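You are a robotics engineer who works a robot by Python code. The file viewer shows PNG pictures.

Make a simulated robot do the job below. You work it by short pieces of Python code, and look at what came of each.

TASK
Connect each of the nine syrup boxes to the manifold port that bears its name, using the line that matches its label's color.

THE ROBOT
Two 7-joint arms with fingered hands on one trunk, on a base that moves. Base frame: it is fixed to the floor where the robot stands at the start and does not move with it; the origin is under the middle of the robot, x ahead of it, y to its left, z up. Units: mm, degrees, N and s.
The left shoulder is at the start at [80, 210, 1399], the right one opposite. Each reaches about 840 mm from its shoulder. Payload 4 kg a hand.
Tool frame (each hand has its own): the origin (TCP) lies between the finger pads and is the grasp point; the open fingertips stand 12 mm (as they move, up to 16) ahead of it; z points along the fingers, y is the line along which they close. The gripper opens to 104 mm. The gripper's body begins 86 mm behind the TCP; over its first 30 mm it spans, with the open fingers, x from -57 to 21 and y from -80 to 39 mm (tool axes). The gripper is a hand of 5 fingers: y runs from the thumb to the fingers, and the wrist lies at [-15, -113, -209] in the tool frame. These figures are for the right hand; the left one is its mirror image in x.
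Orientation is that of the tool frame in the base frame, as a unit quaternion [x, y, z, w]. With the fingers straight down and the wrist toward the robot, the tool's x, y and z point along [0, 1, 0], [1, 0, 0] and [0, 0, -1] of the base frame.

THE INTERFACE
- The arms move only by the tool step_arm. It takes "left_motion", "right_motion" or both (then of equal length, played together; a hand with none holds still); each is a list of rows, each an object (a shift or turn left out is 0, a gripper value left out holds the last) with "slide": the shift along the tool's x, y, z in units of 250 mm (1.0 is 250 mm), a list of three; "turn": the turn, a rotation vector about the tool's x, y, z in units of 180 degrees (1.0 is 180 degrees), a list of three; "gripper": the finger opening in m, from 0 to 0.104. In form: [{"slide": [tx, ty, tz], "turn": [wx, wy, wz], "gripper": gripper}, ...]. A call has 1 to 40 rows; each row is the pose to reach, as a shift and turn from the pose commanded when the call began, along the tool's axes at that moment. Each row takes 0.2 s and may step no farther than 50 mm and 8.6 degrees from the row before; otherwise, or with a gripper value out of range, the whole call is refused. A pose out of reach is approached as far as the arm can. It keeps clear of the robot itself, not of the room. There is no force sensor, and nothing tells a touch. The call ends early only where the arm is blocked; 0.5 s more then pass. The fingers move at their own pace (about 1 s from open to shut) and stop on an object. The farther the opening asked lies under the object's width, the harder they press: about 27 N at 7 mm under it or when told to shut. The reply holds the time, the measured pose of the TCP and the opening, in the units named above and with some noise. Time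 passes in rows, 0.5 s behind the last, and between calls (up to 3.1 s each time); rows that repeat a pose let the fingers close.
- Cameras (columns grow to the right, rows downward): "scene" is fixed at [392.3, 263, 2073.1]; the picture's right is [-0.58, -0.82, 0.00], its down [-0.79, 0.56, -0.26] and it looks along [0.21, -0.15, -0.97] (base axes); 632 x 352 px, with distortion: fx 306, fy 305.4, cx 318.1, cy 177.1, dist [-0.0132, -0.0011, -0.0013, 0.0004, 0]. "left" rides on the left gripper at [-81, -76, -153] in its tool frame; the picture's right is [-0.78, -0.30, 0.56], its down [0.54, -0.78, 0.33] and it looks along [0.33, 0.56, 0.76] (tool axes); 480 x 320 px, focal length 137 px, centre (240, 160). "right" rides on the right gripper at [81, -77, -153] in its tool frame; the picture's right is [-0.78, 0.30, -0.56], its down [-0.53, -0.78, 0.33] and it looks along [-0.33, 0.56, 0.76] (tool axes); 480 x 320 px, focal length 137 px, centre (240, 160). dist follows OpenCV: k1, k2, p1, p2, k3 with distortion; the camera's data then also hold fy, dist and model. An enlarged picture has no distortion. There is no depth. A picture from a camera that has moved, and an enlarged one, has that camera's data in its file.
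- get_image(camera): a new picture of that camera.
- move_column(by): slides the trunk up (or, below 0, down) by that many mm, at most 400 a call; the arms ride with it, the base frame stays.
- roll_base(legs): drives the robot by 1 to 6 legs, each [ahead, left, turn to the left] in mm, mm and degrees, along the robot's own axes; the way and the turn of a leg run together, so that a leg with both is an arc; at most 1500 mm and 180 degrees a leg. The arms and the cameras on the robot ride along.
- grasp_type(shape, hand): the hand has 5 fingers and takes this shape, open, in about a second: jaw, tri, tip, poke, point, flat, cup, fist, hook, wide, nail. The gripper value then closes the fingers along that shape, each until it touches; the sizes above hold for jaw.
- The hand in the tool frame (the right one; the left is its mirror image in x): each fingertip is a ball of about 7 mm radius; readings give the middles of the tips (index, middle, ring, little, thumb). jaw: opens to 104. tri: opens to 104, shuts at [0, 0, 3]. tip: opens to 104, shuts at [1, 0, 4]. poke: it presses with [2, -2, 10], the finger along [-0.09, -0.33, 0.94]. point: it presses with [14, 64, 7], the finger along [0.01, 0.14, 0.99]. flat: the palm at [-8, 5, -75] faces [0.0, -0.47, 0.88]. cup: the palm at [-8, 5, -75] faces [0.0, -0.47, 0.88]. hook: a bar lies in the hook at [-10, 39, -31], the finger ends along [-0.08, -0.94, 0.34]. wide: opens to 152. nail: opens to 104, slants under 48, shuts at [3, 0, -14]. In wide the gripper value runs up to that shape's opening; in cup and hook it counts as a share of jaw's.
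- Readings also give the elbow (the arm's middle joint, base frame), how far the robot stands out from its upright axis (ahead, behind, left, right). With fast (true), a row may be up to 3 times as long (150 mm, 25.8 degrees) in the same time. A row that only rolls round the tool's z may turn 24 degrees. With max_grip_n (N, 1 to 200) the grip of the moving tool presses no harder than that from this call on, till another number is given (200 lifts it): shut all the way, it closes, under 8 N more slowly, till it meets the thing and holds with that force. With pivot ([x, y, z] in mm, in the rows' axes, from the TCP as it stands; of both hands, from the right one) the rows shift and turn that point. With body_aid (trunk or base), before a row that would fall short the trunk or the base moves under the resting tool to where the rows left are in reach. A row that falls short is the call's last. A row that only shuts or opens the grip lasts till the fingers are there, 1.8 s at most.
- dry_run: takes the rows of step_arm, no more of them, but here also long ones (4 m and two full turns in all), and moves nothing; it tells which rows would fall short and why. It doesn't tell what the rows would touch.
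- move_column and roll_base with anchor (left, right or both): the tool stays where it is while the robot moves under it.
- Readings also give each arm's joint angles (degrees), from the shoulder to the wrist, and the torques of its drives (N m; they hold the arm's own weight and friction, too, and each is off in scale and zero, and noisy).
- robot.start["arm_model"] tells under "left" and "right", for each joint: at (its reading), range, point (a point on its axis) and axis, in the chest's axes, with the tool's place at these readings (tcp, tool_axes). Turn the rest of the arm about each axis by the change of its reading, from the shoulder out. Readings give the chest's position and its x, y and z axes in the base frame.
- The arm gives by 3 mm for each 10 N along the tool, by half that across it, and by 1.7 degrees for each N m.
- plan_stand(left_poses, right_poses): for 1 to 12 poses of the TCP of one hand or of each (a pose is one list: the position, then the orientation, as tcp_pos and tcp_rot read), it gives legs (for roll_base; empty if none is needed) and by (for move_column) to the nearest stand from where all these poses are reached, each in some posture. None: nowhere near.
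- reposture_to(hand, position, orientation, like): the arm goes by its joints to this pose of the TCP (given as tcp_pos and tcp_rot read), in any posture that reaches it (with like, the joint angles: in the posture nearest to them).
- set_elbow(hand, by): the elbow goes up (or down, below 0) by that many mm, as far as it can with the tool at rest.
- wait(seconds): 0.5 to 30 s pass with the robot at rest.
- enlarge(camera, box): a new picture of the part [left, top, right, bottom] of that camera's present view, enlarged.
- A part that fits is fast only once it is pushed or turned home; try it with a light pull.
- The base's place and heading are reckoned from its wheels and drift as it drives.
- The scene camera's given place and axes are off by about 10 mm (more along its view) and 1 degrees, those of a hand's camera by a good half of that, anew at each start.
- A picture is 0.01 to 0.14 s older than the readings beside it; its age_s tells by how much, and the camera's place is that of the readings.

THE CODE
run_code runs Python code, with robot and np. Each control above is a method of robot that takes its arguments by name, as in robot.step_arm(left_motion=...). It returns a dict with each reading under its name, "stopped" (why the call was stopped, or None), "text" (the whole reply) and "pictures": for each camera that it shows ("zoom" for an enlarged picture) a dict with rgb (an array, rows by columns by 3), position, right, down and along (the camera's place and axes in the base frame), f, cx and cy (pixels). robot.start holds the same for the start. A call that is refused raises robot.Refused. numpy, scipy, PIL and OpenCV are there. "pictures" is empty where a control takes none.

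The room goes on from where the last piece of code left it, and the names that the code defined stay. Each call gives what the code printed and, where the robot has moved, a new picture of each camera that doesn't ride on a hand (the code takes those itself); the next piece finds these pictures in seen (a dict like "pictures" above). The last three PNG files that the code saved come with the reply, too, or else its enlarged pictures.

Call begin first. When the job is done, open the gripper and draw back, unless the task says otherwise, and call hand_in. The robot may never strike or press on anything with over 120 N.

Request:
begin()

```text
The code runs in /workdir/runs/start0.
clock: 0.0
left_tcp_pos: [421.6, 544.0, 1191.0]
left_tcp_rot: [0.707, 0.707, -0.001, 0.0]
left_gripper_width: 103.7
left_shape: jaw
left_fingertips: [[-5.6, 58.6, 3.5], [10.7, 58.2, 4.1], [28.2, 60.6, 0.3], [43.4, 57.0, -19.7], [-0.7, -58.9, 1.9]]
left_joint angles: [80.5, 53.8, -35.9, 85.2, 55.9, -94.5, -26.2]
left_joint torques: [-0.15, 11.34, 1.81, 3.5, 0.42, 0.95, 0.02]
left_elbow: [108.9, 437.8, 1210.6]
right_tcp_pos: [511.8, -243.8, 1169.5]
right_tcp_rot: [0.707, 0.707, -0.001, -0.001]
right_gripper_width: 103.5
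right_shape: jaw
right_fingertips: [[6.0, 58.6, 2.5], [-11.4, 58.2, 3.7], [-27.6, 58.8, -0.2], [-43.0, 57.0, -19.0], [0.0, -59.2, 1.9]]
right_joint angles: [26.0, 34.0, -21.0, 108.2, 14.6, -102.0, 3.5]
right_joint torques: [-0.54, 9.42, 0.72, 3.88, -0.01, 0.97, 0.01]
right_elbow: [214.1, -284.1, 1140.9]
trunk travel left (down, up): [-774.0, 66.0]
robot x, y, heading: [-0.8, -0.0, 0.2]
stands out: [587.0, 270.0, 607.0, 337.0]
chest position: [4.0, 1.1, 1397.6]
chest axes: [[1.0, 0.0, -0.0021], [0.0, 1.0, -0.0009], [0.0021, 0.0009, 1.0]]
at 0 s; pictures: scene
```

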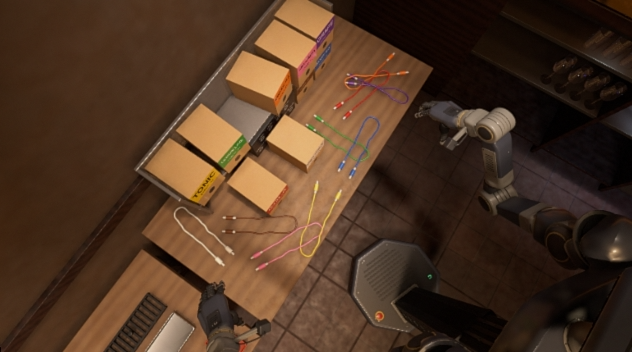

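```python
from PIL import Image
import json
print(robot.start.keys())
print(robot.start['arm_model'])
def save(p,name,scale=1):
    im=Image.fromarray(p['rgb'])
    if scale!=1: im=im.resize((int(im.width*scale),int(im.height*scale)),Image.LANCZOS)
    im.save(name)
z=robot.enlarge(camera='scene',box=[120,0,440,300])
print(z['text']); p=z['pictures']['zoom']; print({k:(v if k!='rgb' else v.shape) for k,v in p.items()})
save(p,'a.png')
l=robot.get_image(camera='left'); save(l['pictures']['left'],'l.png',2)
r=robot.get_image(camera='right'); save(r['pictures']['right'],'r.png',2)
print({k:(v if k!='rgb' else v.shape) for k,v in r['pictures']['right'].items()})
print(r.keys())
```

```text
dict_keys(['stopped', 'text', 'clock', 'left_tcp_pos', 'left_tcp_rot', 'left_gripper_width', 'left_shape', 'left_fingertips', 'left_joint angles', 'left_joint torques', 'left_elbow', 'right_tcp_pos', 'right_tcp_rot', 'right_gripper_width', 'right_shape', 'right_fingertips', 'right_joint angles', 'right_joint torques', 'right_elbow', 'trunk travel left (down, up)', 'robot x, y, heading', 'stands out', 'chest position', 'chest axes', 'pictures', 'arm_model'])
{'left': {'at': [80.5, 53.85, -35.94, 85.18, 55.86, -94.49, -26.19], 'range': [[-107.0, 107.0], [-66.0, 124.0], [-147.0, 147.0], [2.0, 147.0], [-164.0, 164.0], [-115.0, 115.0], [-172.0, 172.0]], 'point': [[76.9, 208.7, 70.5], [77.0, 208.7, 0.5], [89.1, 280.4, -52.6], [104.2, 440.3, -189.3], [166.5, 467.2, -118.5], [302.2, 556.9, 4.6], [344.6, 556.9, -51.2]], 'axis': [[-0.0021, -0.0009, 1.0], [0.9863, -0.165, 0.0019], [-0.1345, -0.7969, 0.5889], [0.7424, -0.4747, -0.4727], [-0.6652, -0.4394, -0.6037], [0.3514, -0.8976, 0.2661], [-0.6046, -0.0006, 0.7965]], 'slides': [False, False, False, False, False, False, False], 'tcp': [416.4, 542.0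, -204.2], 'tool_axes': [[0.0002, 1.0, 0.0008], [1.0, -0.0002, 0.0035], [0.0035, 0.0008, -1.0]]}, 'right': {'at': [26.04, 33.99, -21.02, 108.19, 14.56, -102.01, 3.54], 'range': [[-107.0, 107.0], [-66.0, 124.0], [-147.0, 147.0], [2.0, 147.0], [-164.0, 164.0], [-115.0, 115.0], [-172.0, 172.0]], 'point': [[76.9, -211.3, 70.1], [77.0, -211.3, 0.1], [122.4, -233.3, -74.5], [211.2, -284.3, -258.9], [258.9, -273.9, -173.9], [391.9, -261.8, -19.6], [434.2, -261.7, -75.4]], 'axis': [[0.0021, 0.0009, -1.0], [-0.4391, -0.8984, -0.0018], [0.504, -0.2447, -0.8283], [-0.143, -0.9694, 0.1993], [0.6519, 0.0593, 0.756], [0.0488, -0.9982, 0.0361], [0.6044, 0.0007, -0.7967]], 'slides': [False, False, False, False, False, False, False], 'tcp': [506.0, -246.6, -228.5], 'tool_axes': [[0.0003, 1.0, 0.0011], [1.0, -0.0003, 0.0033], [0.0033, 0.0011, -1.0]]}}
1.16 times; it has an f, cx and cy of its own
{'position': array([ 392.3,  263. , 2073.1]), 'right': array([-0.5774, -0.8164,  0.    ]), 'down': array([-0.7882,  0.5575, -0.2607]), 'along': array([ 0.2129, -0.1506, -0.9654]), 'f': 354.1, 'cx': 360.9, 'cy': 206.8, 'age_s': 0.017, 'rgb': (351, 632, 3)}
{'position': array([ 433.7, -163.3, 1320.4]), 'right': array([ 0.2962, -0.7751,  0.558 ]), 'down': array([-0.7766, -0.5355, -0.3317]), 'along': array([ 0.556 , -0.3351, -0.7606]), 'f': 136.6, 'cx': 240.0, 'cy': 160.0, 'age_s': 0.02, 'rgb': (320, 480, 3)}
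dict_keys(['stopped', 'text', 'taken', 'pictures'])
at 0 s; pictures: a.png, l.png, r.png
```

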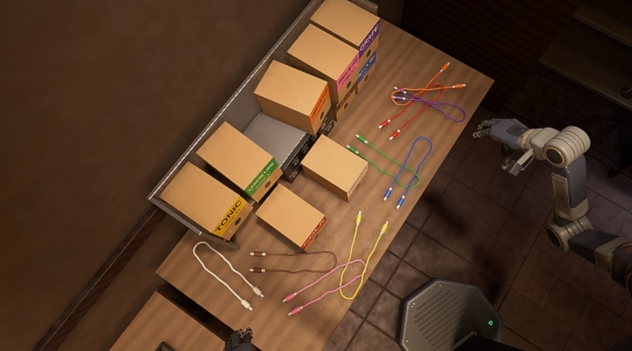

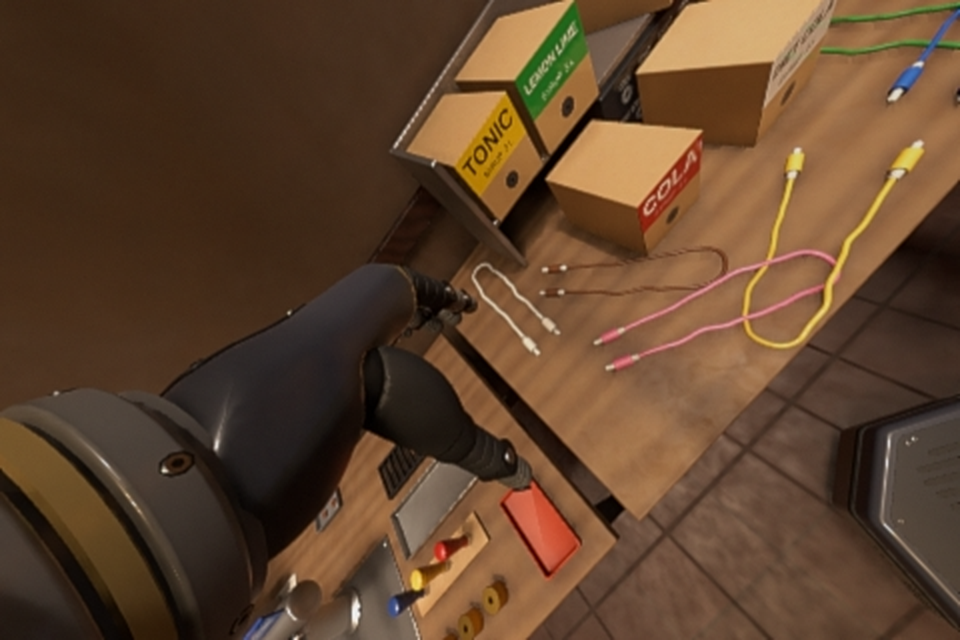

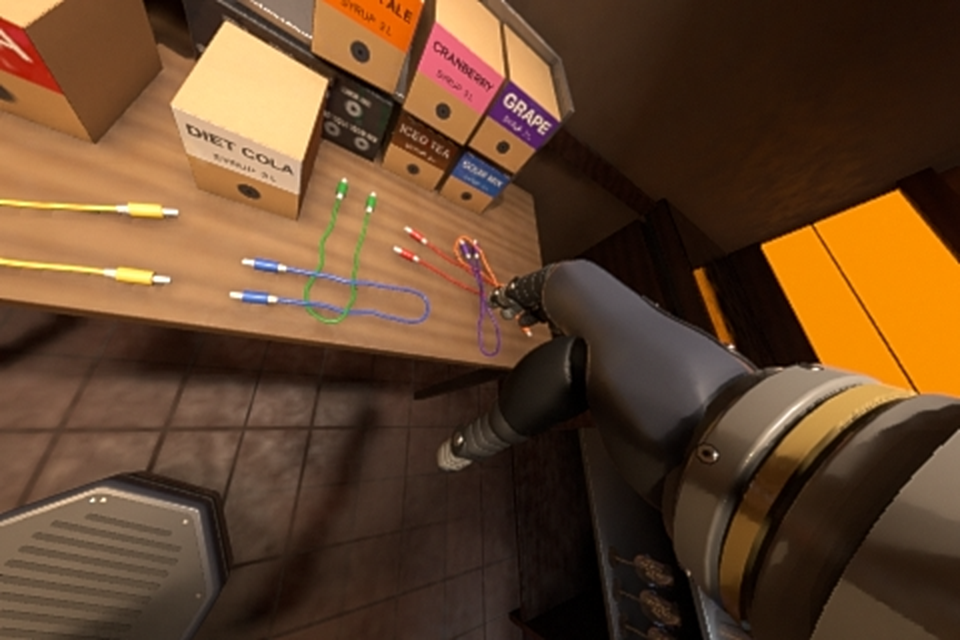

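```python
def zoom(cam,box,name=None,scale=1):
    p=robot.enlarge(camera=cam,box=box)['pictures']['zoom']
    if name: save(p,name,scale)
    return p
z1=zoom('scene',[160,165,360,277],'a.png',2)
z2=zoom('scene',[270,40,450,200],'b.png',2)
z3=zoom('right',[130,0,290,107],'c.png',2)
print(z3['rgb'].shape,z3['f'])
```

```text
(320, 480, 3) 408.4
at 0 s; pictures: a.png, b.png, c.png
```

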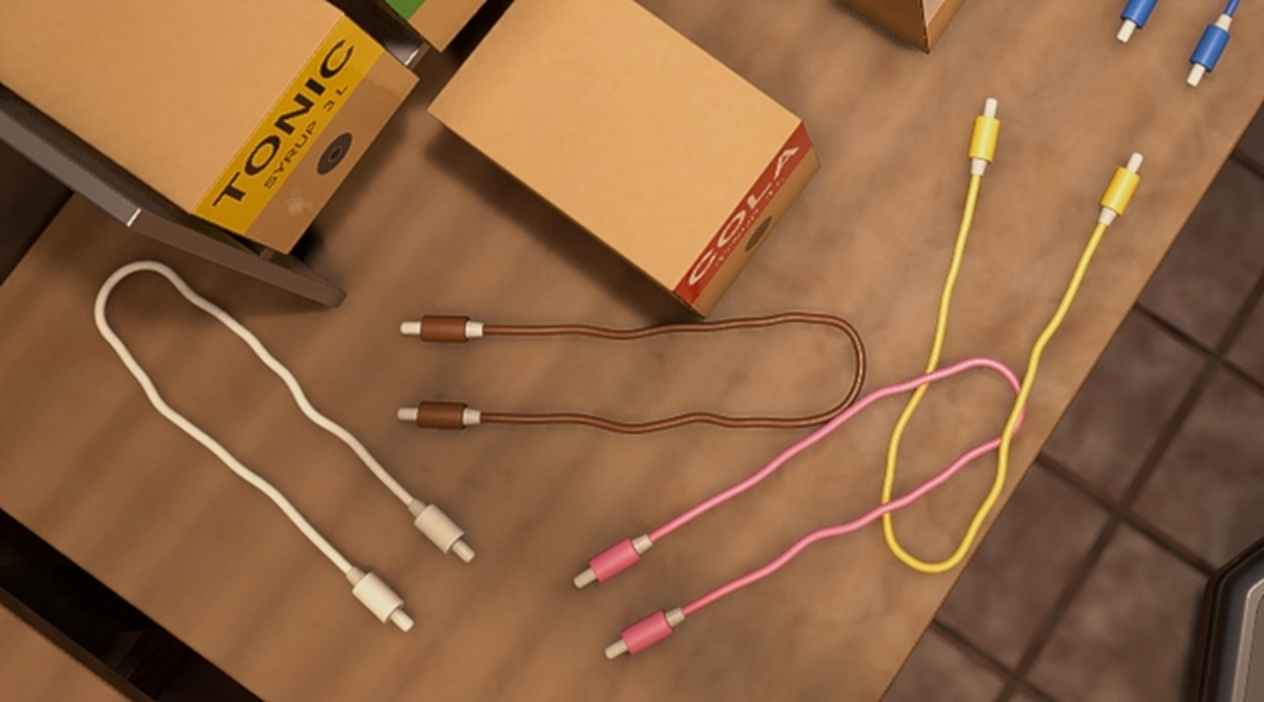

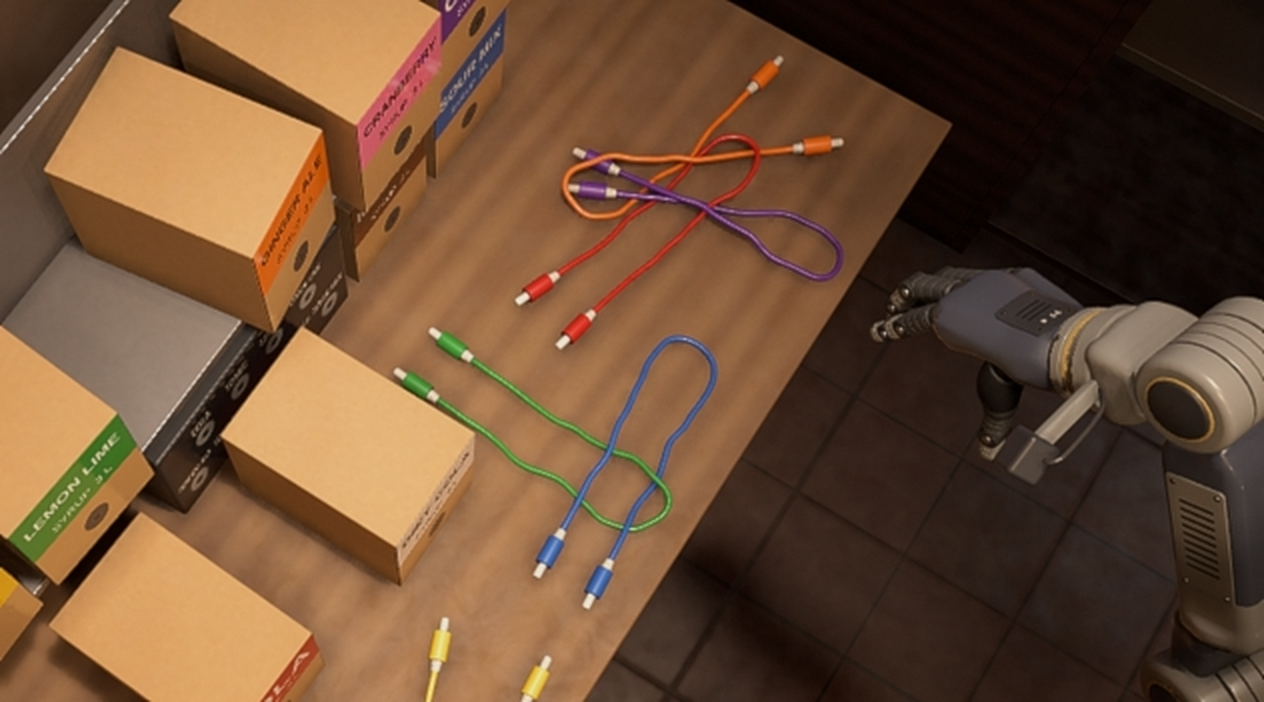

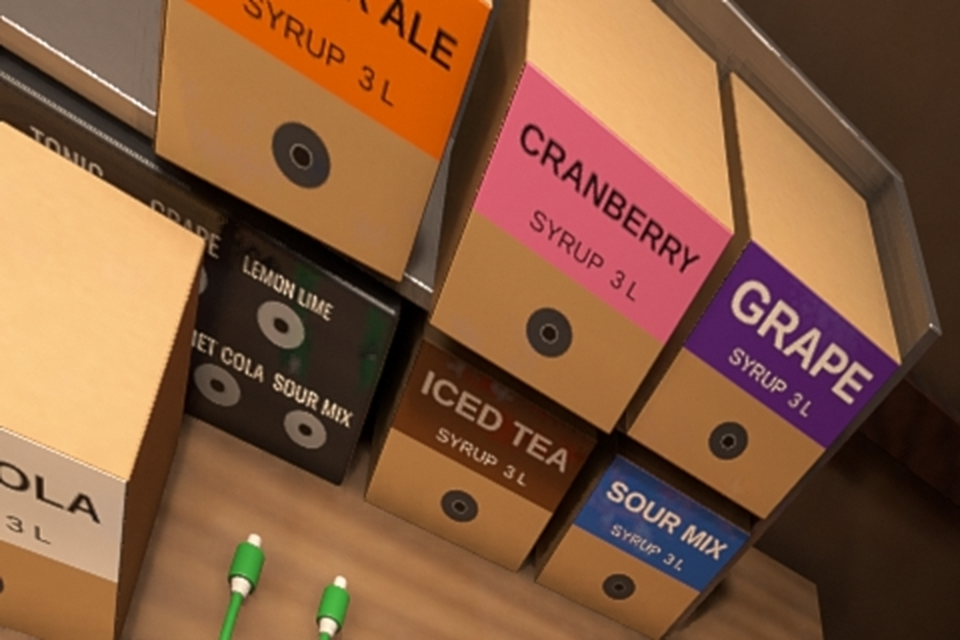

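```python
from scipy.spatial.transform import Rotation as Rot
np.set_printoptions(precision=1,suppress=True,linewidth=150)
def ray(p,u,v,s=1):
    u=(u+0.5)/s-0.5 if s!=1 else u; v=(v+0.5)/s-0.5 if s!=1 else v
    d=np.array(p['right'])*(u-p['cx'])/p['f']+np.array(p['down'])*(v-p['cy'])/p.get('fy',p['f'])+np.array(p['along'])
    return np.array(p['position'],float),d/np.linalg.norm(d)
def tri(rays):
    A=np.zeros((3,3));b=np.zeros(3)
    for o,d in rays:
        M=np.eye(3)-np.outer(d,d);A+=M;b+=M@o
    x=np.linalg.solve(A,b)
    return x,np.array([np.linalg.norm(np.cross(x-o,d)) for o,d in rays])
def onz(r,z):
    o,d=r;return o+d*(z-o[2])/d[2]
def onx(r,x):
    o,d=r;return o+d*(x-o[0])/d[0]
def proj(p,X,s=1):
    d=np.array(X)-p['position']
    z=d@p['along']
    return np.array([(p['cx']+p['f']*(d@p['right'])/z+0.5)*s-0.5,(p['cy']+p.get('fy',p['f'])*(d@p['down'])/z+0.5)*s-0.5])
L0=l['pictures']['left'];R0=r['pictures']['right']
print('green tip1',tri([ray(z2,434,331,2),ray(z3,340,580,2)]))
print('green tip2',tri([ray(z2,398,372,2),ray(z3,254,538,2)]))
print('yel tip',tri([ray(z1,991,102,2),ray(R0,176,213,2),ray(L0,798,150,2)]))
print('yel tip2',tri([ray(z1,1137,156,2),ray(R0,168,281,2),ray(L0,921,142,2)]))
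print('pink',tri([ray(z1,577,582,2),ray(L0,595,344,2)]))
print('white',tri([ray(z1,409,627,2),ray(L0,537,353,2)]))
print('ginger',tri([ray(z2,301,255,2),ray(z3,301,155,2)]))
print('cran',tri([ray(z2,403,140,2),ray(z3,549,332,2)]))
print('grape',tri([ray(z2,477,20,2),ray(z3,728,441,2)]))
print('tea',tri([ray(z2,392,218,2),ray(z3,459,506,2)]))
print('sour',tri([ray(z2,469,116,2),ray(z3,618,587,2)]))
print('tonic',tri([ray(z1,335,154,2),ray(L0,512,179,2)]))
print('lemon',tri([ray(z2,97,516,2),ray(L0,567,106,2)]))
print('cola',tri([ray(z1,759,233,2),ray(L0,672,213,2),ray(R0,5,93,2)]))
print('diet',tri([ray(z2,436,525,2),ray(L0,788,92,2),ray(R0,249,191,2)]))
print('man lemon',tri([ray(z2,308,296,2),ray(z3,281,325,2)]))
print('man sour',tri([ray(z2,330,303,2),ray(z3,305,430,2)]))
print('diet top corner',tri([ray(z2,303,327,2),ray(z3,204,237,2)]))
```

```text
green tip1 (array([874. , -57.1, 882.5]), array([15.9, 15.9]))
green tip2 (array([858.9,  -5.5, 881.3]), array([15.3, 15.3]))
yel tip (array([631.8,  97.2, 866.4]), array([16.2,  9.2,  9.3]))
yel tip2 (array([547.4,  39.9, 870.3]), array([15.2,  7.2, 10.1]))
pink (array([561.6, 494.4, 733.2]), array([1.1, 1.1]))
white (array([596.3, 602.3, 768.8]), array([9.2, 9.2]))
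ginger (array([ 927.2,   42.2, 1050.9]), array([16.2, 16.2]))
cran (array([ 971.5,  -89.9, 1050.1]), array([16.6, 16.6]))
grape (array([1037.8, -212.3, 1047.2]), array([17.9, 17.9]))
tea (array([989.9, -85.2, 900.4]), array([17.8, 17.8]))
sour (array([1044.4, -213. ,  897. ]), array([17.9, 17.9]))
tonic (array([ 807.7,  439.5, 1014.6]), array([7., 7.]))
lemon (array([ 856.4,  299. , 1019.1]), array([4.8, 4.8]))
cola (array([645.6, 267.9, 884.3]), array([13.6,  6.5,  8.3]))
diet (array([706.5,  56.3, 894.7]), array([15.6,  7.2, 10.3]))
man lemon (array([937.5,  38.6, 958.6]), array([16.4, 16.4]))
man sour (array([947.2,  13.8, 901. ]), array([17.2, 17.2]))
diet top corner (array([895. ,  66.3, 999.8]), array([15.2, 15.2]))
at 0 s; pictures: none, as the robot has not moved
```

```python
import time
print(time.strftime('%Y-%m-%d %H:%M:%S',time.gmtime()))
S=dict(robot.start)
def upd(r):
    global S
    for k,v in r.items():
        if k not in('pictures','text'): S[k]=v
    if r.get('stopped'): print('STOPPED:',r['stopped'])
    return r
for sh in ['tri','tip','nail']:
    r=upd(robot.grasp_type(shape=sh,hand='right'))
    print(sh,r['right_gripper_width'],r['right_fingertips'])
    for g in [0.04,0.015,0.0]:
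        r=upd(robot.step_arm(right_motion=[{'gripper':g}]*2))
        print('  ',g,r['right_gripper_width'],r['right_fingertips'],r['clock'])
print(r['text'])
print(r['pictures'].keys())
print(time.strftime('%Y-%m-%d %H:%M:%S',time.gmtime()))
```

```text
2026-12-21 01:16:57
tri 101.9 [[9.1, 58.3, 3.7], [-9.0, 59.1, 3.5], [-24.6, -7.2, -50.4], [-36.6, -8.1, -55.8], [0.0, -59.2, 1.9]]
   0.04 40.6 [[9.3, 27.0, 4.7], [-8.7, 27.7, 3.0], [-24.8, -6.3, -54.9], [-36.3, -7.9, -62.8], [-0.6, -27.3, 2.5]] 3.4
   0.015 14.1 [[8.2, 14.0, 4.3], [-9.3, 14.3, 4.0], [-24.8, -6.3, -54.9], [-36.4, -7.5, -61.3], [0.2, -15.5, 2.9]] 5.1
   0.0 0.0 [[8.6, 2.7, 3.8], [-7.8, 0.6, 3.1], [-25.0, -7.7, -57.7], [-35.9, -8.0, -63.9], [1.5, -1.1, 0.8]] 6.4
tip 95.5 [[2.7, 55.2, 4.3], [-9.6, -5.5, -44.3], [-24.8, -8.1, -56.8], [-36.7, -7.7, -62.1], [-0.7, -50.9, 4.5]]
   0.04 40.0 [[-0.6, 26.8, 3.7], [-9.1, -3.6, -46.7], [-24.7, -6.7, -55.0], [-36.5, -8.3, -62.1], [0.6, -27.9, 2.6]] 9.7
   0.015 14.5 [[1.0, 13.8, 4.2], [-9.1, -3.6, -46.7], [-24.7, -6.7, -55.0], [-36.5, -7.9, -62.0], [0.5, -14.6, 3.2]] 11.3
   0.0 0.0 [[2.2, 2.5, 3.8], [-8.6, -4.3, -50.1], [-24.8, -7.6, -57.4], [-36.6, -7.7, -65.1], [-1.4, -5.0, 1.4]] 12.7
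nail 95.6 [[-0.2, 53.9, 3.4], [-9.2, -3.7, -48.3], [-25.6, -8.3, -58.4], [-36.0, -7.8, -62.8], [-0.1, -53.1, 4.7]]
   0.04 40.5 [[1.9, 26.9, -13.7], [-8.7, -3.8, -47.2], [-23.8, -7.2, -55.4], [-36.2, -7.5, -61.9], [0.8, -29.3, -15.3]] 15.7
   0.015 14.3 [[2.9, 13.8, -12.7], [-8.7, -3.8, -47.2], [-25.4, -7.4, -55.3], [-36.9, -8.2, -61.6], [2.3, -14.6, -15.2]] 17.4
   0.0 0.2 [[3.6, 4.2, -13.4], [-9.9, -4.3, -47.4], [-26.0, -7.5, -56.2], [-36.2, -7.5, -62.4], [1.9, -6.6, -15.1]] 18.9
clock: 18.9
left_tcp_pos: [421.7, 543.5, 1191.0]
left_tcp_rot: [0.707, 0.707, -0.002, -0.001]
left_gripper_width: 103.7
left_shape: jaw
left_fingertips: [[-5.6, 58.6, 3.5], [10.7, 58.2, 4.1], [28.2, 60.6, 0.3], [43.4, 57.0, -19.7], [-0.7, -58.9, 1.9]]
left_joint angles: [80.5, 53.9, -36.0, 85.2, 55.9, -94.6, -26.1]
left_joint torques: [-0.24, 11.34, 1.87, 3.49, 0.42, 0.97, 0.01]
left_elbow: [108.9, 437.8, 1210.6]
right_tcp_pos: [509.4, -246.0, 1169.0]
right_tcp_rot: [0.707, 0.707, -0.001, 0.0]
right_gripper_width: 0.2
right_shape: nail
right_fingertips: [[3.6, 4.2, -13.4], [-9.9, -4.3, -47.4], [-26.0, -7.5, -56.2], [-36.2, -7.5, -62.4], [1.9, -6.6, -15.1]]
right_joint angles: [26.2, 34.0, -20.9, 108.4, 14.6, -102.3, 3.4]
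right_joint torques: [-0.64, 9.32, 0.76, 3.64, 0.0, 0.86, 0.03]
right_elbow: [213.9, -281.5, 1140.6]
right joints allow a turn about the tool's z of: [190.0, -190.0]
trunk travel left (down, up): [-774.0, 66.0]
robot x, y, heading: [-0.8, -0.0, 0.2]
stands out: [559.0, 270.0, 606.0, 338.0]
chest position: [3.9, 1.1, 1397.6]
chest axes: [[1.0, 0.0, -0.0021], [0.0, 1.0, -0.0009], [0.0021, 0.0009, 1.0]]
dict_keys([])
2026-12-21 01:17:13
at 19 s; pictures: scene
```

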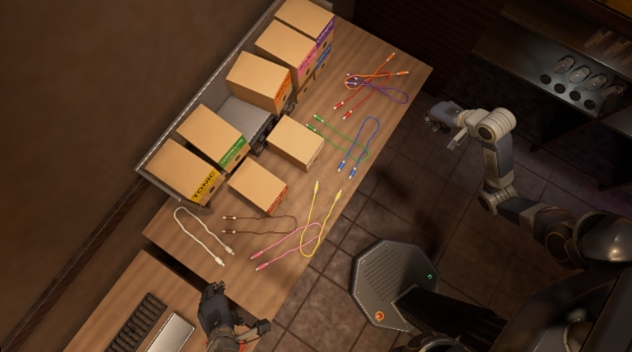

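```python
import cv2
def pose(h):
    return np.array(S[h+'_tcp_pos'],float),Rot.from_quat(S[h+'_tcp_rot'])
def rows_to(h,wps,p0=None,R0=None,step=40,astep=7.5,grip=None):
    """wps: list of (pos,Rot); rows relative to the present pose"""
    if p0 is None: p0,R0=pose(h)
    rows=[];pa,Ra=p0,R0
    for pb,Rb in wps:
        pb=np.array(pb,float)
        rv=(Ra.inv()*Rb).as_rotvec()
        n=int(max(1,np.ceil(np.linalg.norm(pb-pa)/step),np.ceil(np.degrees(np.linalg.norm(rv))/astep)))
        for i in range(1,n+1):
            p=pa+(pb-pa)*i/n;R=Ra*Rot.from_rotvec(rv*i/n)
            row={'slide':(R0.inv().apply(p-p0)/250).tolist(),'turn':((R0.inv()*R).as_rotvec()/np.pi).tolist()}
            if grip is not None: row['gripper']=grip
            rows.append(row)
        pa,Ra=pb,Rb
    return rows
def move(h,p,R=None,step=40,astep=7.5,grip=None,quiet=True,**kw):
    if R is None: R=pose(h)[1]
    p=np.array(p,float)
    for it in range(6):
        rows=rows_to(h,[(p,R)],step=step,astep=astep,grip=grip)
        r=upd(robot.step_arm(**{h+'_motion':rows[:40]},**kw))
        if len(rows)<=40 or r['stopped']: break
    pp,RR=pose(h)
    e=np.linalg.norm(pp-p);a=np.degrees((RR.inv()*R).magnitude())
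    if not quiet or e>4 or a>2: print(h,'at',pp,'err',pp-p,'ang %.1f'%a,'J',S[h+'_joint angles'])
    return r
def dry(h,wps):
    rows=rows_to(h,wps,step=1e9,astep=90)
    return robot.dry_run(**{h+'_motion':rows})
sc=seen['scene']; print({k:v for k,v in sc.items() if k!='rgb'})
for nm,uv in dict(FR=(433,67),BL=(142,235),Fmid=(275,318)).items():
    print(nm,onz(ray(sc,*uv),855))
print(onz(ray(L0,641,519,2),855),onz(ray(L0,452,293,2),855))
zz=zoom('scene',[100,176,420,352],'a.png',2)
p,R=pose('right')
print(dry('right',[(p+[100,100,50],R)]))
```

```text
{'position': array([ 392.3,  263. , 2073.1]), 'right': array([-0.6, -0.8,  0. ]), 'down': array([-0.8,  0.6, -0.3]), 'along': array([ 0.2, -0.2, -1. ]), 'f': 306.0, 'cx': 318.1, 'cy': 177.1, 'fy': 305.4, 'dist': array([-0., -0., -0.,  0.,  0.]), 'model': 'radial', 'age_s': 0.029}
FR [ 784. -657.  855.]
BL [867.3 773.  855. ]
Fmid [314.4 511.6 855. ]
[276.9 561.4 855. ] [830.5 726.3 855. ]
{'stopped': None, 'text': 'every row is in reach\nright fingertips at the last pose, as now bent (base frame): [[614.0, -142.0, 1233.0], [606.0, -155.0, 1267.0], [603.0, -171.0, 1275.0], [602.0, -182.0, 1281.0], [603.0, -144.0, 1234.0]]', 'every row is in reach': '', 'right fingertips at the last pose, as now bent (base frame)': [[614.0, -142.0, 1233.0], [606.0, -155.0, 1267.0], [603.0, -171.0, 1275.0], [602.0, -182.0, 1281.0], [603.0, -144.0, 1234.0]], 'pictures': {}}
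at 19 s; pictures: scene, a.png
```

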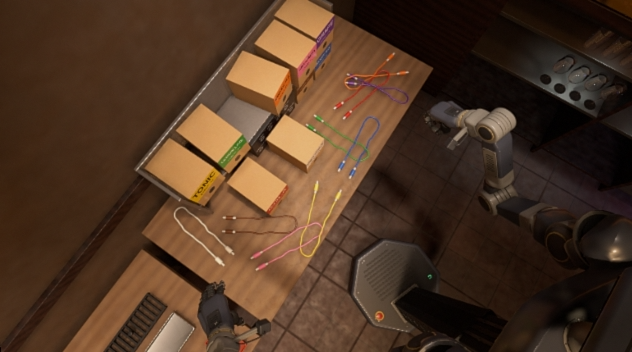

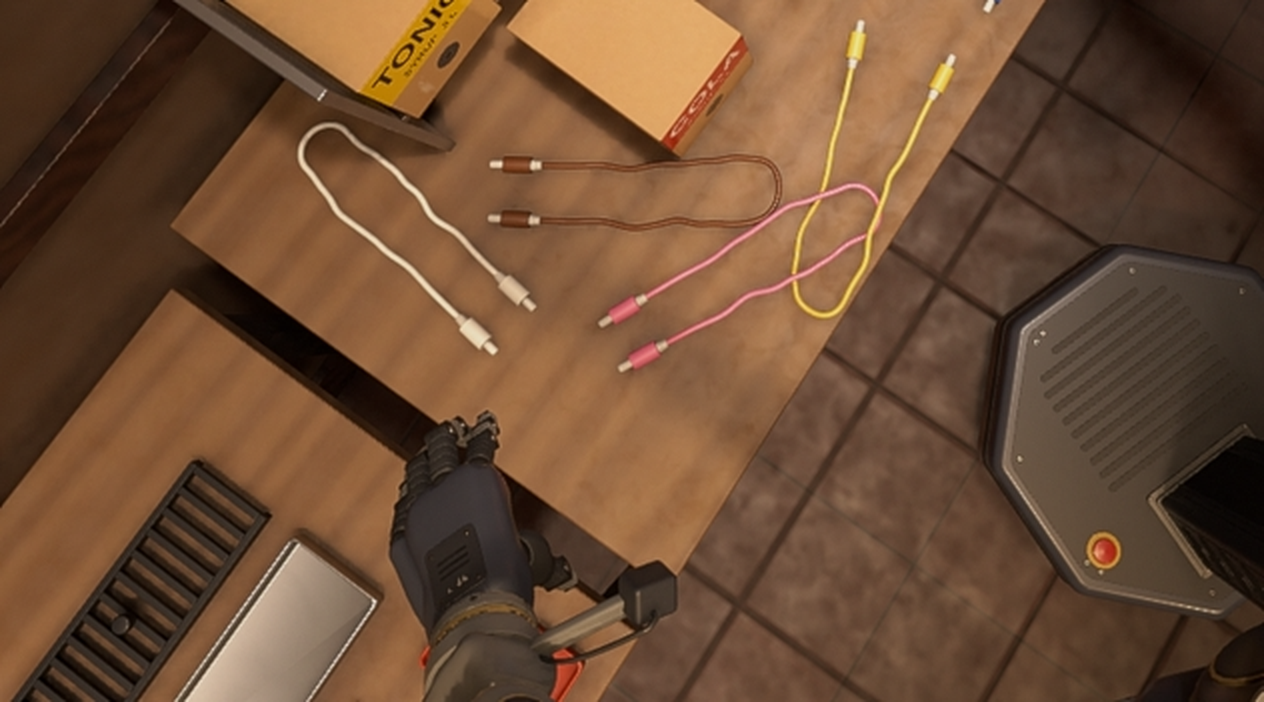

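```python
p,R=pose('left')
move('left',[420,330,1250],quiet=False)
p,R=pose('right')
move('right',[450,-260,1250],quiet=False)
r=upd(robot.roll_base(legs=[[0,0,21.5],[80,-240,0]]))
print(r['text'])
```

```text
left at [ 418.6  328.8 1251. ] err [-1.4 -1.2  1. ] ang 0.0 J [74.6, 60.7, -50.7, 119.8, 60.1, -102.3, 20.2]
right at [ 452.4 -259.9 1250.7] err [2.4 0.1 0.7] ang 0.3 J [45.6, 51.4, -36.6, 119.0, 38.1, -115.3, 20.8]
clock: 26.0
left_tcp_pos: [431.5, 261.6, 1251.2]
left_tcp_rot: [0.562, 0.827, -0.001, 0.0]
left_gripper_width: 103.7
left_shape: jaw
left_fingertips: [[-5.6, 58.6, 3.5], [10.7, 58.2, 4.1], [28.2, 60.6, 0.3], [43.4, 57.0, -19.7], [-0.7, -58.9, 1.9]]
left_joint angles: [74.6, 60.6, -50.9, 119.7, 59.8, -102.1, 20.1]
left_joint torques: [0.52, 8.98, 2.43, 1.78, -0.4, 0.88, 0.04]
left_elbow: [113.3, 279.4, 1239.5]
right_tcp_pos: [679.2, -270.9, 1249.7]
right_tcp_rot: [0.563, 0.827, 0.001, 0.001]
right_gripper_width: 0.2
right_shape: nail
right_fingertips: [[5.2, 2.7, -14.4], [-7.7, -2.1, -59.4], [-25.0, -4.0, -65.8], [-37.0, -5.1, -71.1], [2.3, -6.0, -15.3]]
right_joint angles: [45.7, 51.3, -36.5, 118.9, 38.2, -115.2, 20.6]
right_joint torques: [-0.64, 8.92, 2.1, 1.93, -0.1, 0.76, 0.03]
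right_elbow: [513.4, -466.4, 1199.3]
trunk travel left (down, up): [-775.0, 65.0]
robot x, y, heading: [163.4, -195.2, 21.6]
stands out: [502.0, 270.0, 532.0, 451.0]
chest position: [165.5, -197.2, 1399.6]
chest axes: [[0.9299, 0.3677, -0.0025], [-0.3677, 0.9299, 0.0011], [0.0027, -0.0001, 1.0]]
at 26 s; pictures: scene
```

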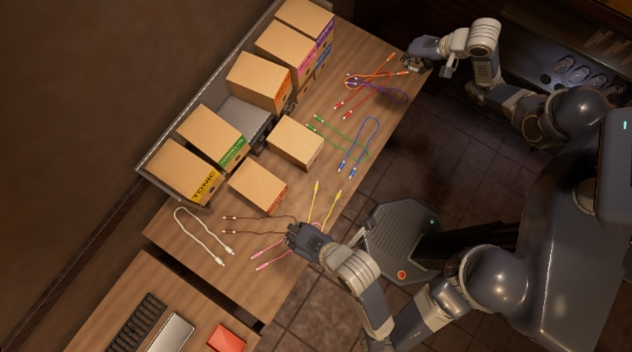

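```python
FR={'R':Rot.from_euler('z',21.5,degrees=True),'o':np.array([163.4,-195.2,0.])}   # table frame in the odometry frame
def b2t(x): return FR['R'].inv().apply(np.array(x,float)-FR['o'])
def t2b(x): return FR['R'].apply(np.array(x,float))+FR['o']
def pose(h):
    return b2t(S[h+'_tcp_pos']),FR['R'].inv()*Rot.from_quat(S[h+'_tcp_rot'])
CAL={c:(np.zeros(3),Rot.identity()) for c in('left','right','scene')}   # corrections in the camera's own axes
def camT(p,cam):
    Rm=Rot.from_matrix(np.array([p['right'],p['down'],p['along']]).T)
    if cam=='scene':
        F=FR0
    else: F=FR
    return F['R'].inv().apply(np.array(p['position'])-F['o']),F['R'].inv()*Rm
FR0={'R':FR['R'],'o':FR['o'].copy()}
class Pic:
    def __init__(s,rgb,f,cx,cy,pos,R,cam):
        s.rgb,s.f,s.cx,s.cy,s.pos0,s.R0,s.cam=rgb,f,cx,cy,pos,R,cam
    @property
    def R(s): return s.R0*CAL[s.cam][1]
    @property
    def pos(s): return s.pos0+s.R0.apply(CAL[s.cam][0])
    def ray(s,u,v):
        d=s.R.apply([(u-s.cx)/s.f,(v-s.cy)/s.f,1]);return s.pos,d/np.linalg.norm(d)
    def proj(s,X):
        d=s.R.inv().apply(np.array(X,float)-s.pos)
        return np.stack([s.cx+s.f*d[...,0]/d[...,2],s.cy+s.f*d[...,1]/d[...,2]],-1)
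    def save(s,n): Image.fromarray(s.rgb).save(n); return s
SIZE={'left':(480,320),'right':(480,320),'scene':(632,352)}
BASEK={'left':(136.6,240,160),'right':(136.6,240,160),'scene':(306,318.1,177.1)}
def shot(cam,box=None,k=2):
    W,H=SIZE[cam]
    if box is None: box=[0,0,W,H]
    f0,cx0,cy0=BASEK[cam]
    x0,y0,x1,y1=box
    ow,oh=int(round((x1-x0)*k)),int(round((y1-y0)*k))
    f,cx,cy=f0*k,(cx0-x0)*k,(cy0-y0)*k
    tw,th=W/k,H/k
    nx=int(np.ceil((x1-x0)/tw-1e-6));ny=int(np.ceil((y1-y0)/th-1e-6))
    out=np.zeros((oh,ow,3),np.uint8);ps=[];Rs=[]
    for j in range(ny):
        for i in range(nx):
            a=min(max(0,x0+i*tw),W-tw);b=min(max(0,y0+j*th),H-th)
            p=robot.enlarge(camera=cam,box=[a,b,a+tw,b+th])['pictures']['zoom']
            s=f/p['f']
            M=np.array([[s,0,cx-s*p['cx']],[0,s,cy-s*p['cy']]])
            w=cv2.warpAffine(p['rgb'],M,(ow,oh),flags=cv2.INTER_CUBIC,borderMode=cv2.BORDER_REPLICATE)
            m=cv2.warpAffine(np.ones(p['rgb'].shape[:2],np.uint8),M,(ow,oh),flags=cv2.INTER_NEAREST)
            m=cv2.dilate(m,np.ones((3,3),np.uint8))>0
            out[m]=w[m]
            a_,b_=camT(p,cam);ps.append(a_);Rs.append(b_.as_quat())
    P=Pic(out,f,cx,cy,np.mean(ps,0),Rot.from_quat(Rs).mean(),cam)
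    P.sd=np.std(ps,0)
    if cam!='scene': P.tool=pose(cam)
    return P
for h in ('left','right'):
    upd(robot.grasp_type(shape='tip',hand=h))
t=time.time()
A=shot('right').save('a.png');B=shot('left').save('b.png');print(time.time()-t,A.sd,B.sd)
p=robot.enlarge(camera='right',box=[100,100,180,153.333])['pictures']['zoom'];print(p['f'],p['cx'],p['cy'],p['rgb'].shape)
p=robot.enlarge(camera='right',box=[0,0,240,160])['pictures']['zoom'];print(p['f'],p['cx'],p['cy'],p['rgb'].shape)
print(pose('right')[0],pose('left')[0])
```

```text
12.276919841766357 [0. 0. 0.] [0. 0. 0.]
819.3 840.0 360.1 (320, 480, 3)
273.1 480.0 320.0 (320, 480, 3)
[ 452.  -258.1 1250.3] [ 415.5  329.  1250.9]
at 36 s; pictures: scene, a.png, b.png
```

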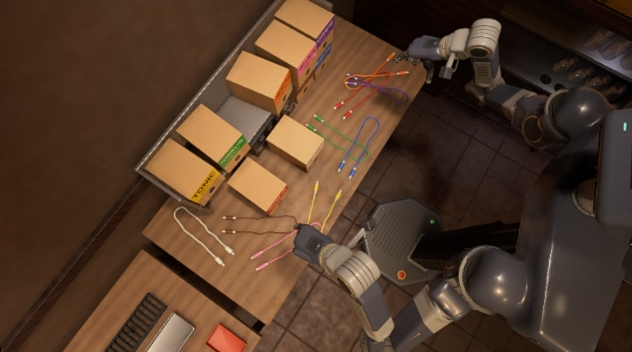

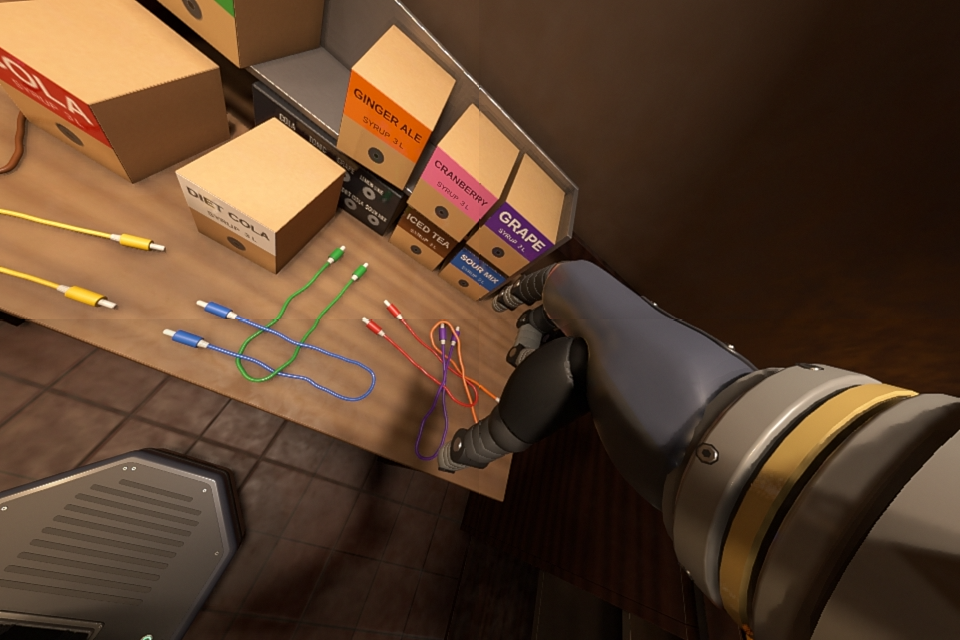

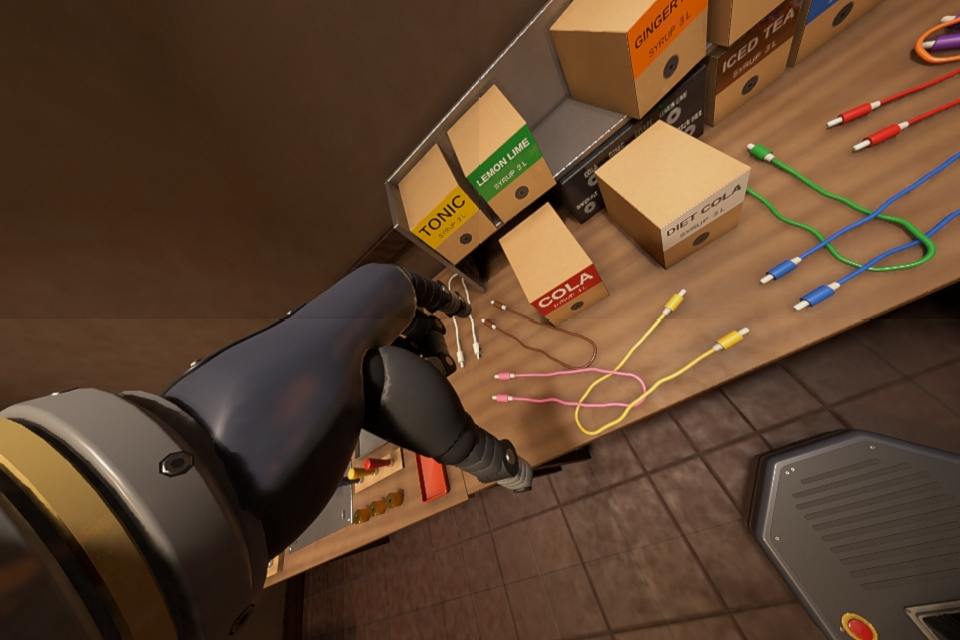

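```python
Pic.ray=lambda s,u,v:(s.pos,(lambda d:d/np.linalg.norm(d))(s.R.apply([(u+.5-s.cx)/s.f,(v+.5-s.cy)/s.f,1])))
def _proj(s,X):
    d=s.R.inv().apply(np.array(X,float)-s.pos)
    return np.stack([s.cx-.5+s.f*d[...,0]/d[...,2],s.cy-.5+s.f*d[...,1]/d[...,2]],-1)
Pic.proj=_proj
Rd=Rot.from_matrix(np.array([[0,1,0],[1,0,0],[0,0,-1]]).T)
def E(ax,a): return Rot.from_euler(ax,a,degrees=True)
def Rplug(h,yaw=0,tilt=38,roll=0):
    """plug tip along heading yaw; hand tilted forward by tilt; camera on the upper/forward side"""
    s=-1 if h=='right' else 1
    return E('z',yaw)*E('x',roll)*E('y',-tilt)*E('z',90*s)*Rd
print(Rplug('right').as_matrix(),Rplug('left').as_matrix())
for h,s in(('right',-1),('left',1)):
    for wp in [([560,s*200,1200],E('z',0)*E('y',-20)*Rd),([560,s*250,1150],E('z',s*45)*Rd),([560,s*300,1150],Rplug(h)),([560,s*100,1150],Rplug(h)),([560,s*100,1150],Rplug(h,-s*30))]:
        print(h,wp[0],dry(h,[wp])['text'][:300].split('\n')[0])
```

```text
[[ 0.8 -0.   0.6]
 [ 0.  -1.  -0. ]
 [ 0.6  0.  -0.8]] [[-0.8 -0.   0.6]
 [ 0.   1.   0. ]
 [-0.6  0.  -0.8]]
right [560, -200, 1200] every row is in reach
right [560, -250, 1150] every row is in reach
right [560, -300, 1150] every row is in reach
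right [560, -100, 1150] every row is in reach
right [560, -100, 1150] every row is in reach
left [560, 200, 1200] every row is in reach
left [560, 250, 1150] every row is in reach
left [560, 300, 1150] every row is in reach
left [560, 100, 1150] every row is in reach
left [560, 100, 1150] every row is in reach
at 41 s; pictures: scene
```

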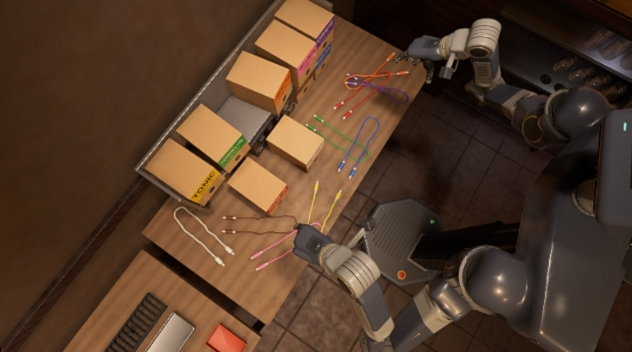

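```python
cal={'right':[A],'left':[B]}
def calposes(h):
    s=-1 if h=='right' else 1
    return [([580,s*200,1200],E('y',-20)*Rd),([600,s*60,1180],E('z',-s*25)*E('y',-10)*Rd),([580,s*250,1130],E('z',s*45)*Rd),([600,s*300,1100],Rplug(h)),([600,s*60,1130],Rplug(h,0,50)),([600,s*200,1100],Rplug(h,-s*35,45))]
for wp in calposes('right'):
    move('right',*wp,quiet=False)
    cal['right'].append(shot('right',[0,0,480,320],2))
def montage(ps,name,cols=2,scale=1):
    ims=[p.rgb if hasattr(p,'rgb') else p for p in ps]
    h=max(i.shape[0] for i in ims);w=max(i.shape[1] for i in ims)
    rows=int(np.ceil(len(ims)/cols));o=np.zeros((rows*h,cols*w,3),np.uint8)
    for n,i in enumerate(ims): o[n//cols*h:n//cols*h+i.shape[0],n%cols*w:n%cols*w+i.shape[1]]=i
    if scale!=1:o=cv2.resize(o,None,fx=scale,fy=scale,interpolation=cv2.INTER_AREA)
    Image.fromarray(o).save(name)
montage(cal['right'][1:],'a.png',2,0.7)
```

```text
right at [ 580.7 -201.3 1199.3] err [ 0.7 -1.3 -0.7] ang 0.6 J [39.8, 39.8, -50.1, 107.3, 13.7, -76.4, 23.0]
right at [ 599.7  -60.9 1179.6] err [-0.3 -0.9 -0.4] ang 0.7 J [22.7, 52.1, -50.5, 89.8, 32.9, -73.8, 14.3]
right at [ 582.7 -249.3 1130.4] err [2.7 0.7 0.4] ang 0.2 J [25.2, 48.0, -45.9, 85.1, 0.9, -102.3, 60.9]
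right at [ 598.2 -299.8 1102.6] err [-1.8  0.2  2.6] ang 0.4 J [26.0, 30.7, -41.6, 88.6, -25.8, -88.6, 113.4]
right at [ 598.8  -56.6 1130.2] err [-1.2  3.4  0.2] ang 0.6 J [-11.3, 42.3, -45.0, 72.3, -32.4, -105.0, 146.7]
right at [ 601.2 -203.2 1099.9] err [ 1.2 -3.2 -0.1] ang 0.5 J [39.2, 20.7, -50.3, 98.0, -8.3, -61.0, 88.3]
at 72 s; pictures: scene, a.png
```

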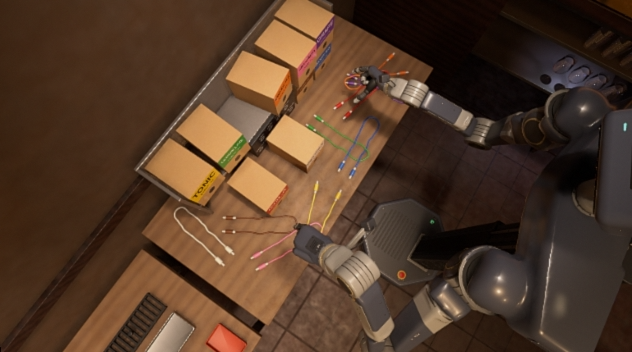

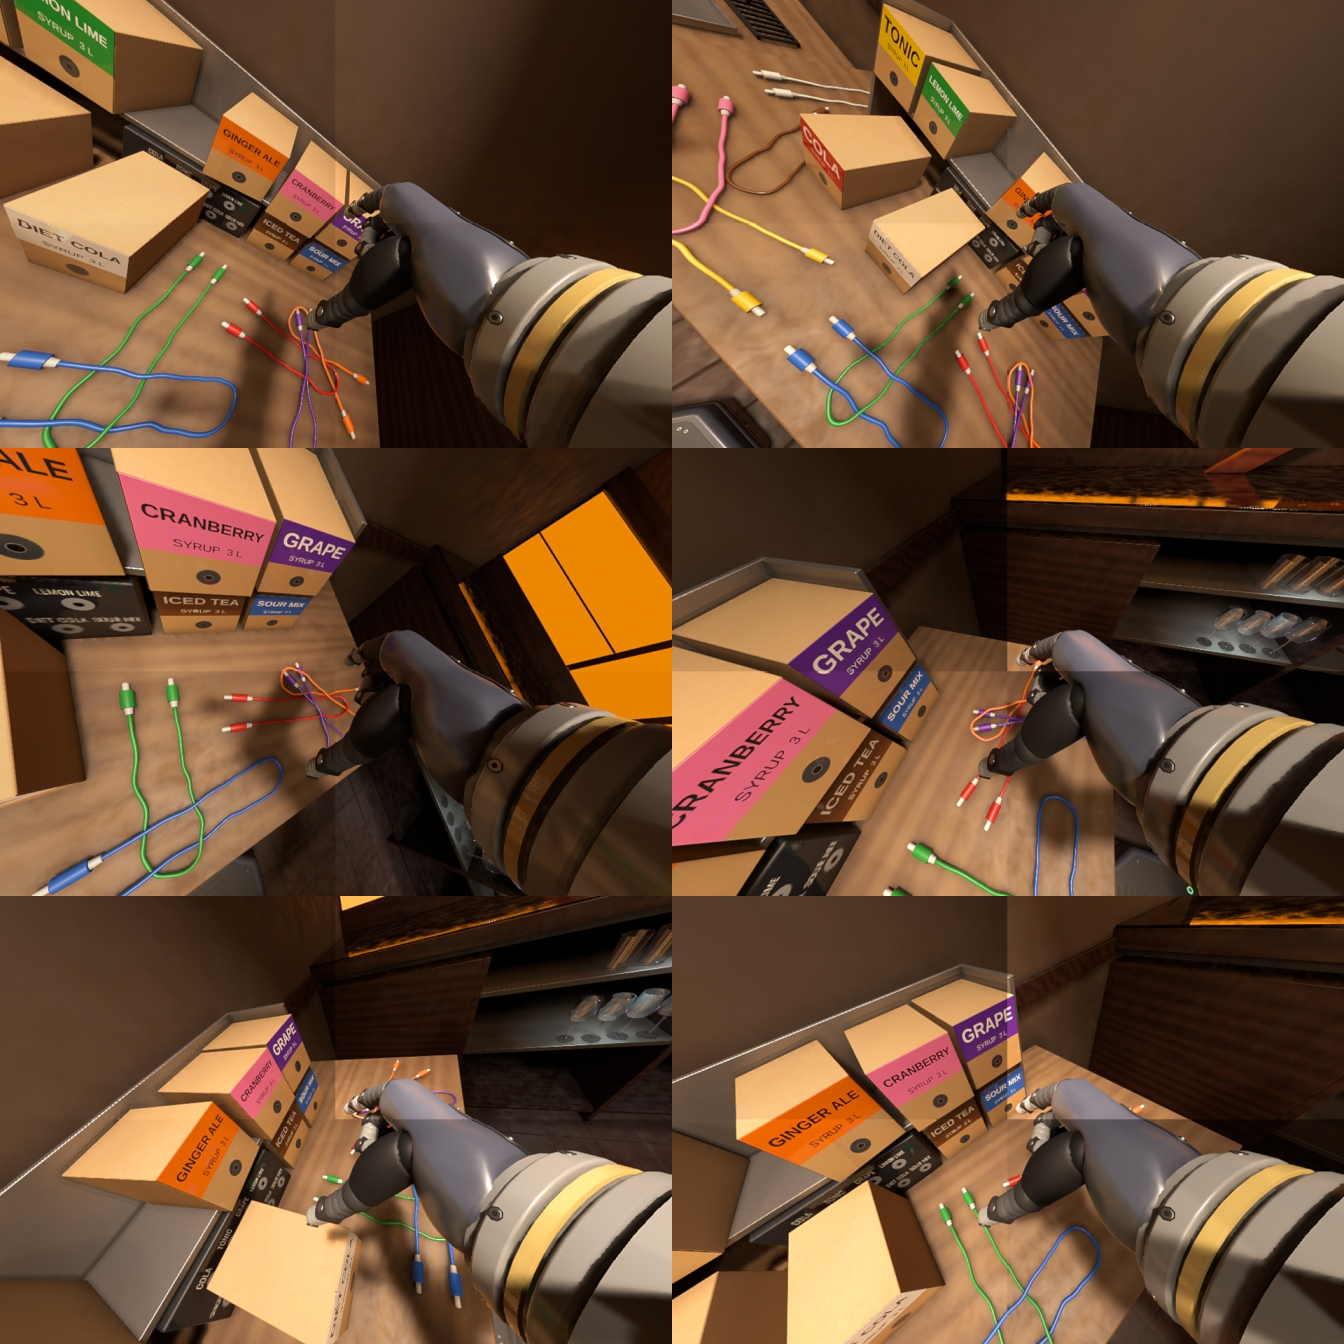

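```python
move('right',[520,-350,1200],E('z',-30)*E('y',-20)*Rd,quiet=False)
for wp in calposes('left'):
    move('left',*wp,quiet=False)
    cal['left'].append(shot('left',[0,0,480,320],2))
montage(cal['left'][1:],'a.png',2,0.7)
move('left',[520,350,1200],E('z',30)*E('y',-20)*Rd,quiet=False)
SC0=shot('scene',[120,0,440,352],4); SC0.save('b.png')
```

```text
right at [ 518.3 -349.2 1199.1] err [-1.7  0.8 -0.9] ang 0.3 J [58.2, 36.2, -55.8, 115.9, -0.3, -86.9, 36.2]
left at [ 579.2  200.5 1198.3] err [-0.8  0.5 -1.7] ang 0.3 J [49.5, 50.5, -66.7, 107.5, 19.7, -72.3, 35.8]
left at [ 602.6   58.4 1179.2] err [ 2.6 -1.6 -0.8] ang 0.3 J [28.6, 61.6, -65.1, 88.5, 40.9, -67.3, 23.0]
left at [ 576.8  251.1 1130.1] err [-3.2  1.1  0.1] ang 0.3 J [33.9, 55.8, -62.4, 86.5, 13.9, -101.1, 70.9]
left at [ 600.2  299.6 1099.5] err [ 0.2 -0.4 -0.5] ang 0.3 J [36.2, 38.4, -60.1, 87.6, -15.9, -91.7, 123.1]
left at [ 600.9   58.9 1133.5] err [ 0.9 -1.1  3.5] ang 0.2 J [-5.9, 46.8, -55.7, 72.5, -22.7, -107.1, 151.1]
left at [ 600.1  200.6 1098.7] err [ 0.1  0.6 -1.3] ang 0.3 J [51.6, 30.0, -71.6, 98.0, -5.3, -61.8, 100.8]
left at [ 520.5  352.1 1198.3] err [ 0.5  2.1 -1.7] ang 0.3 J [69.2, 56.3, -76.9, 114.7, 12.3, -84.6, 57.0]
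at 119 s; pictures: scene, a.png, b.png
```

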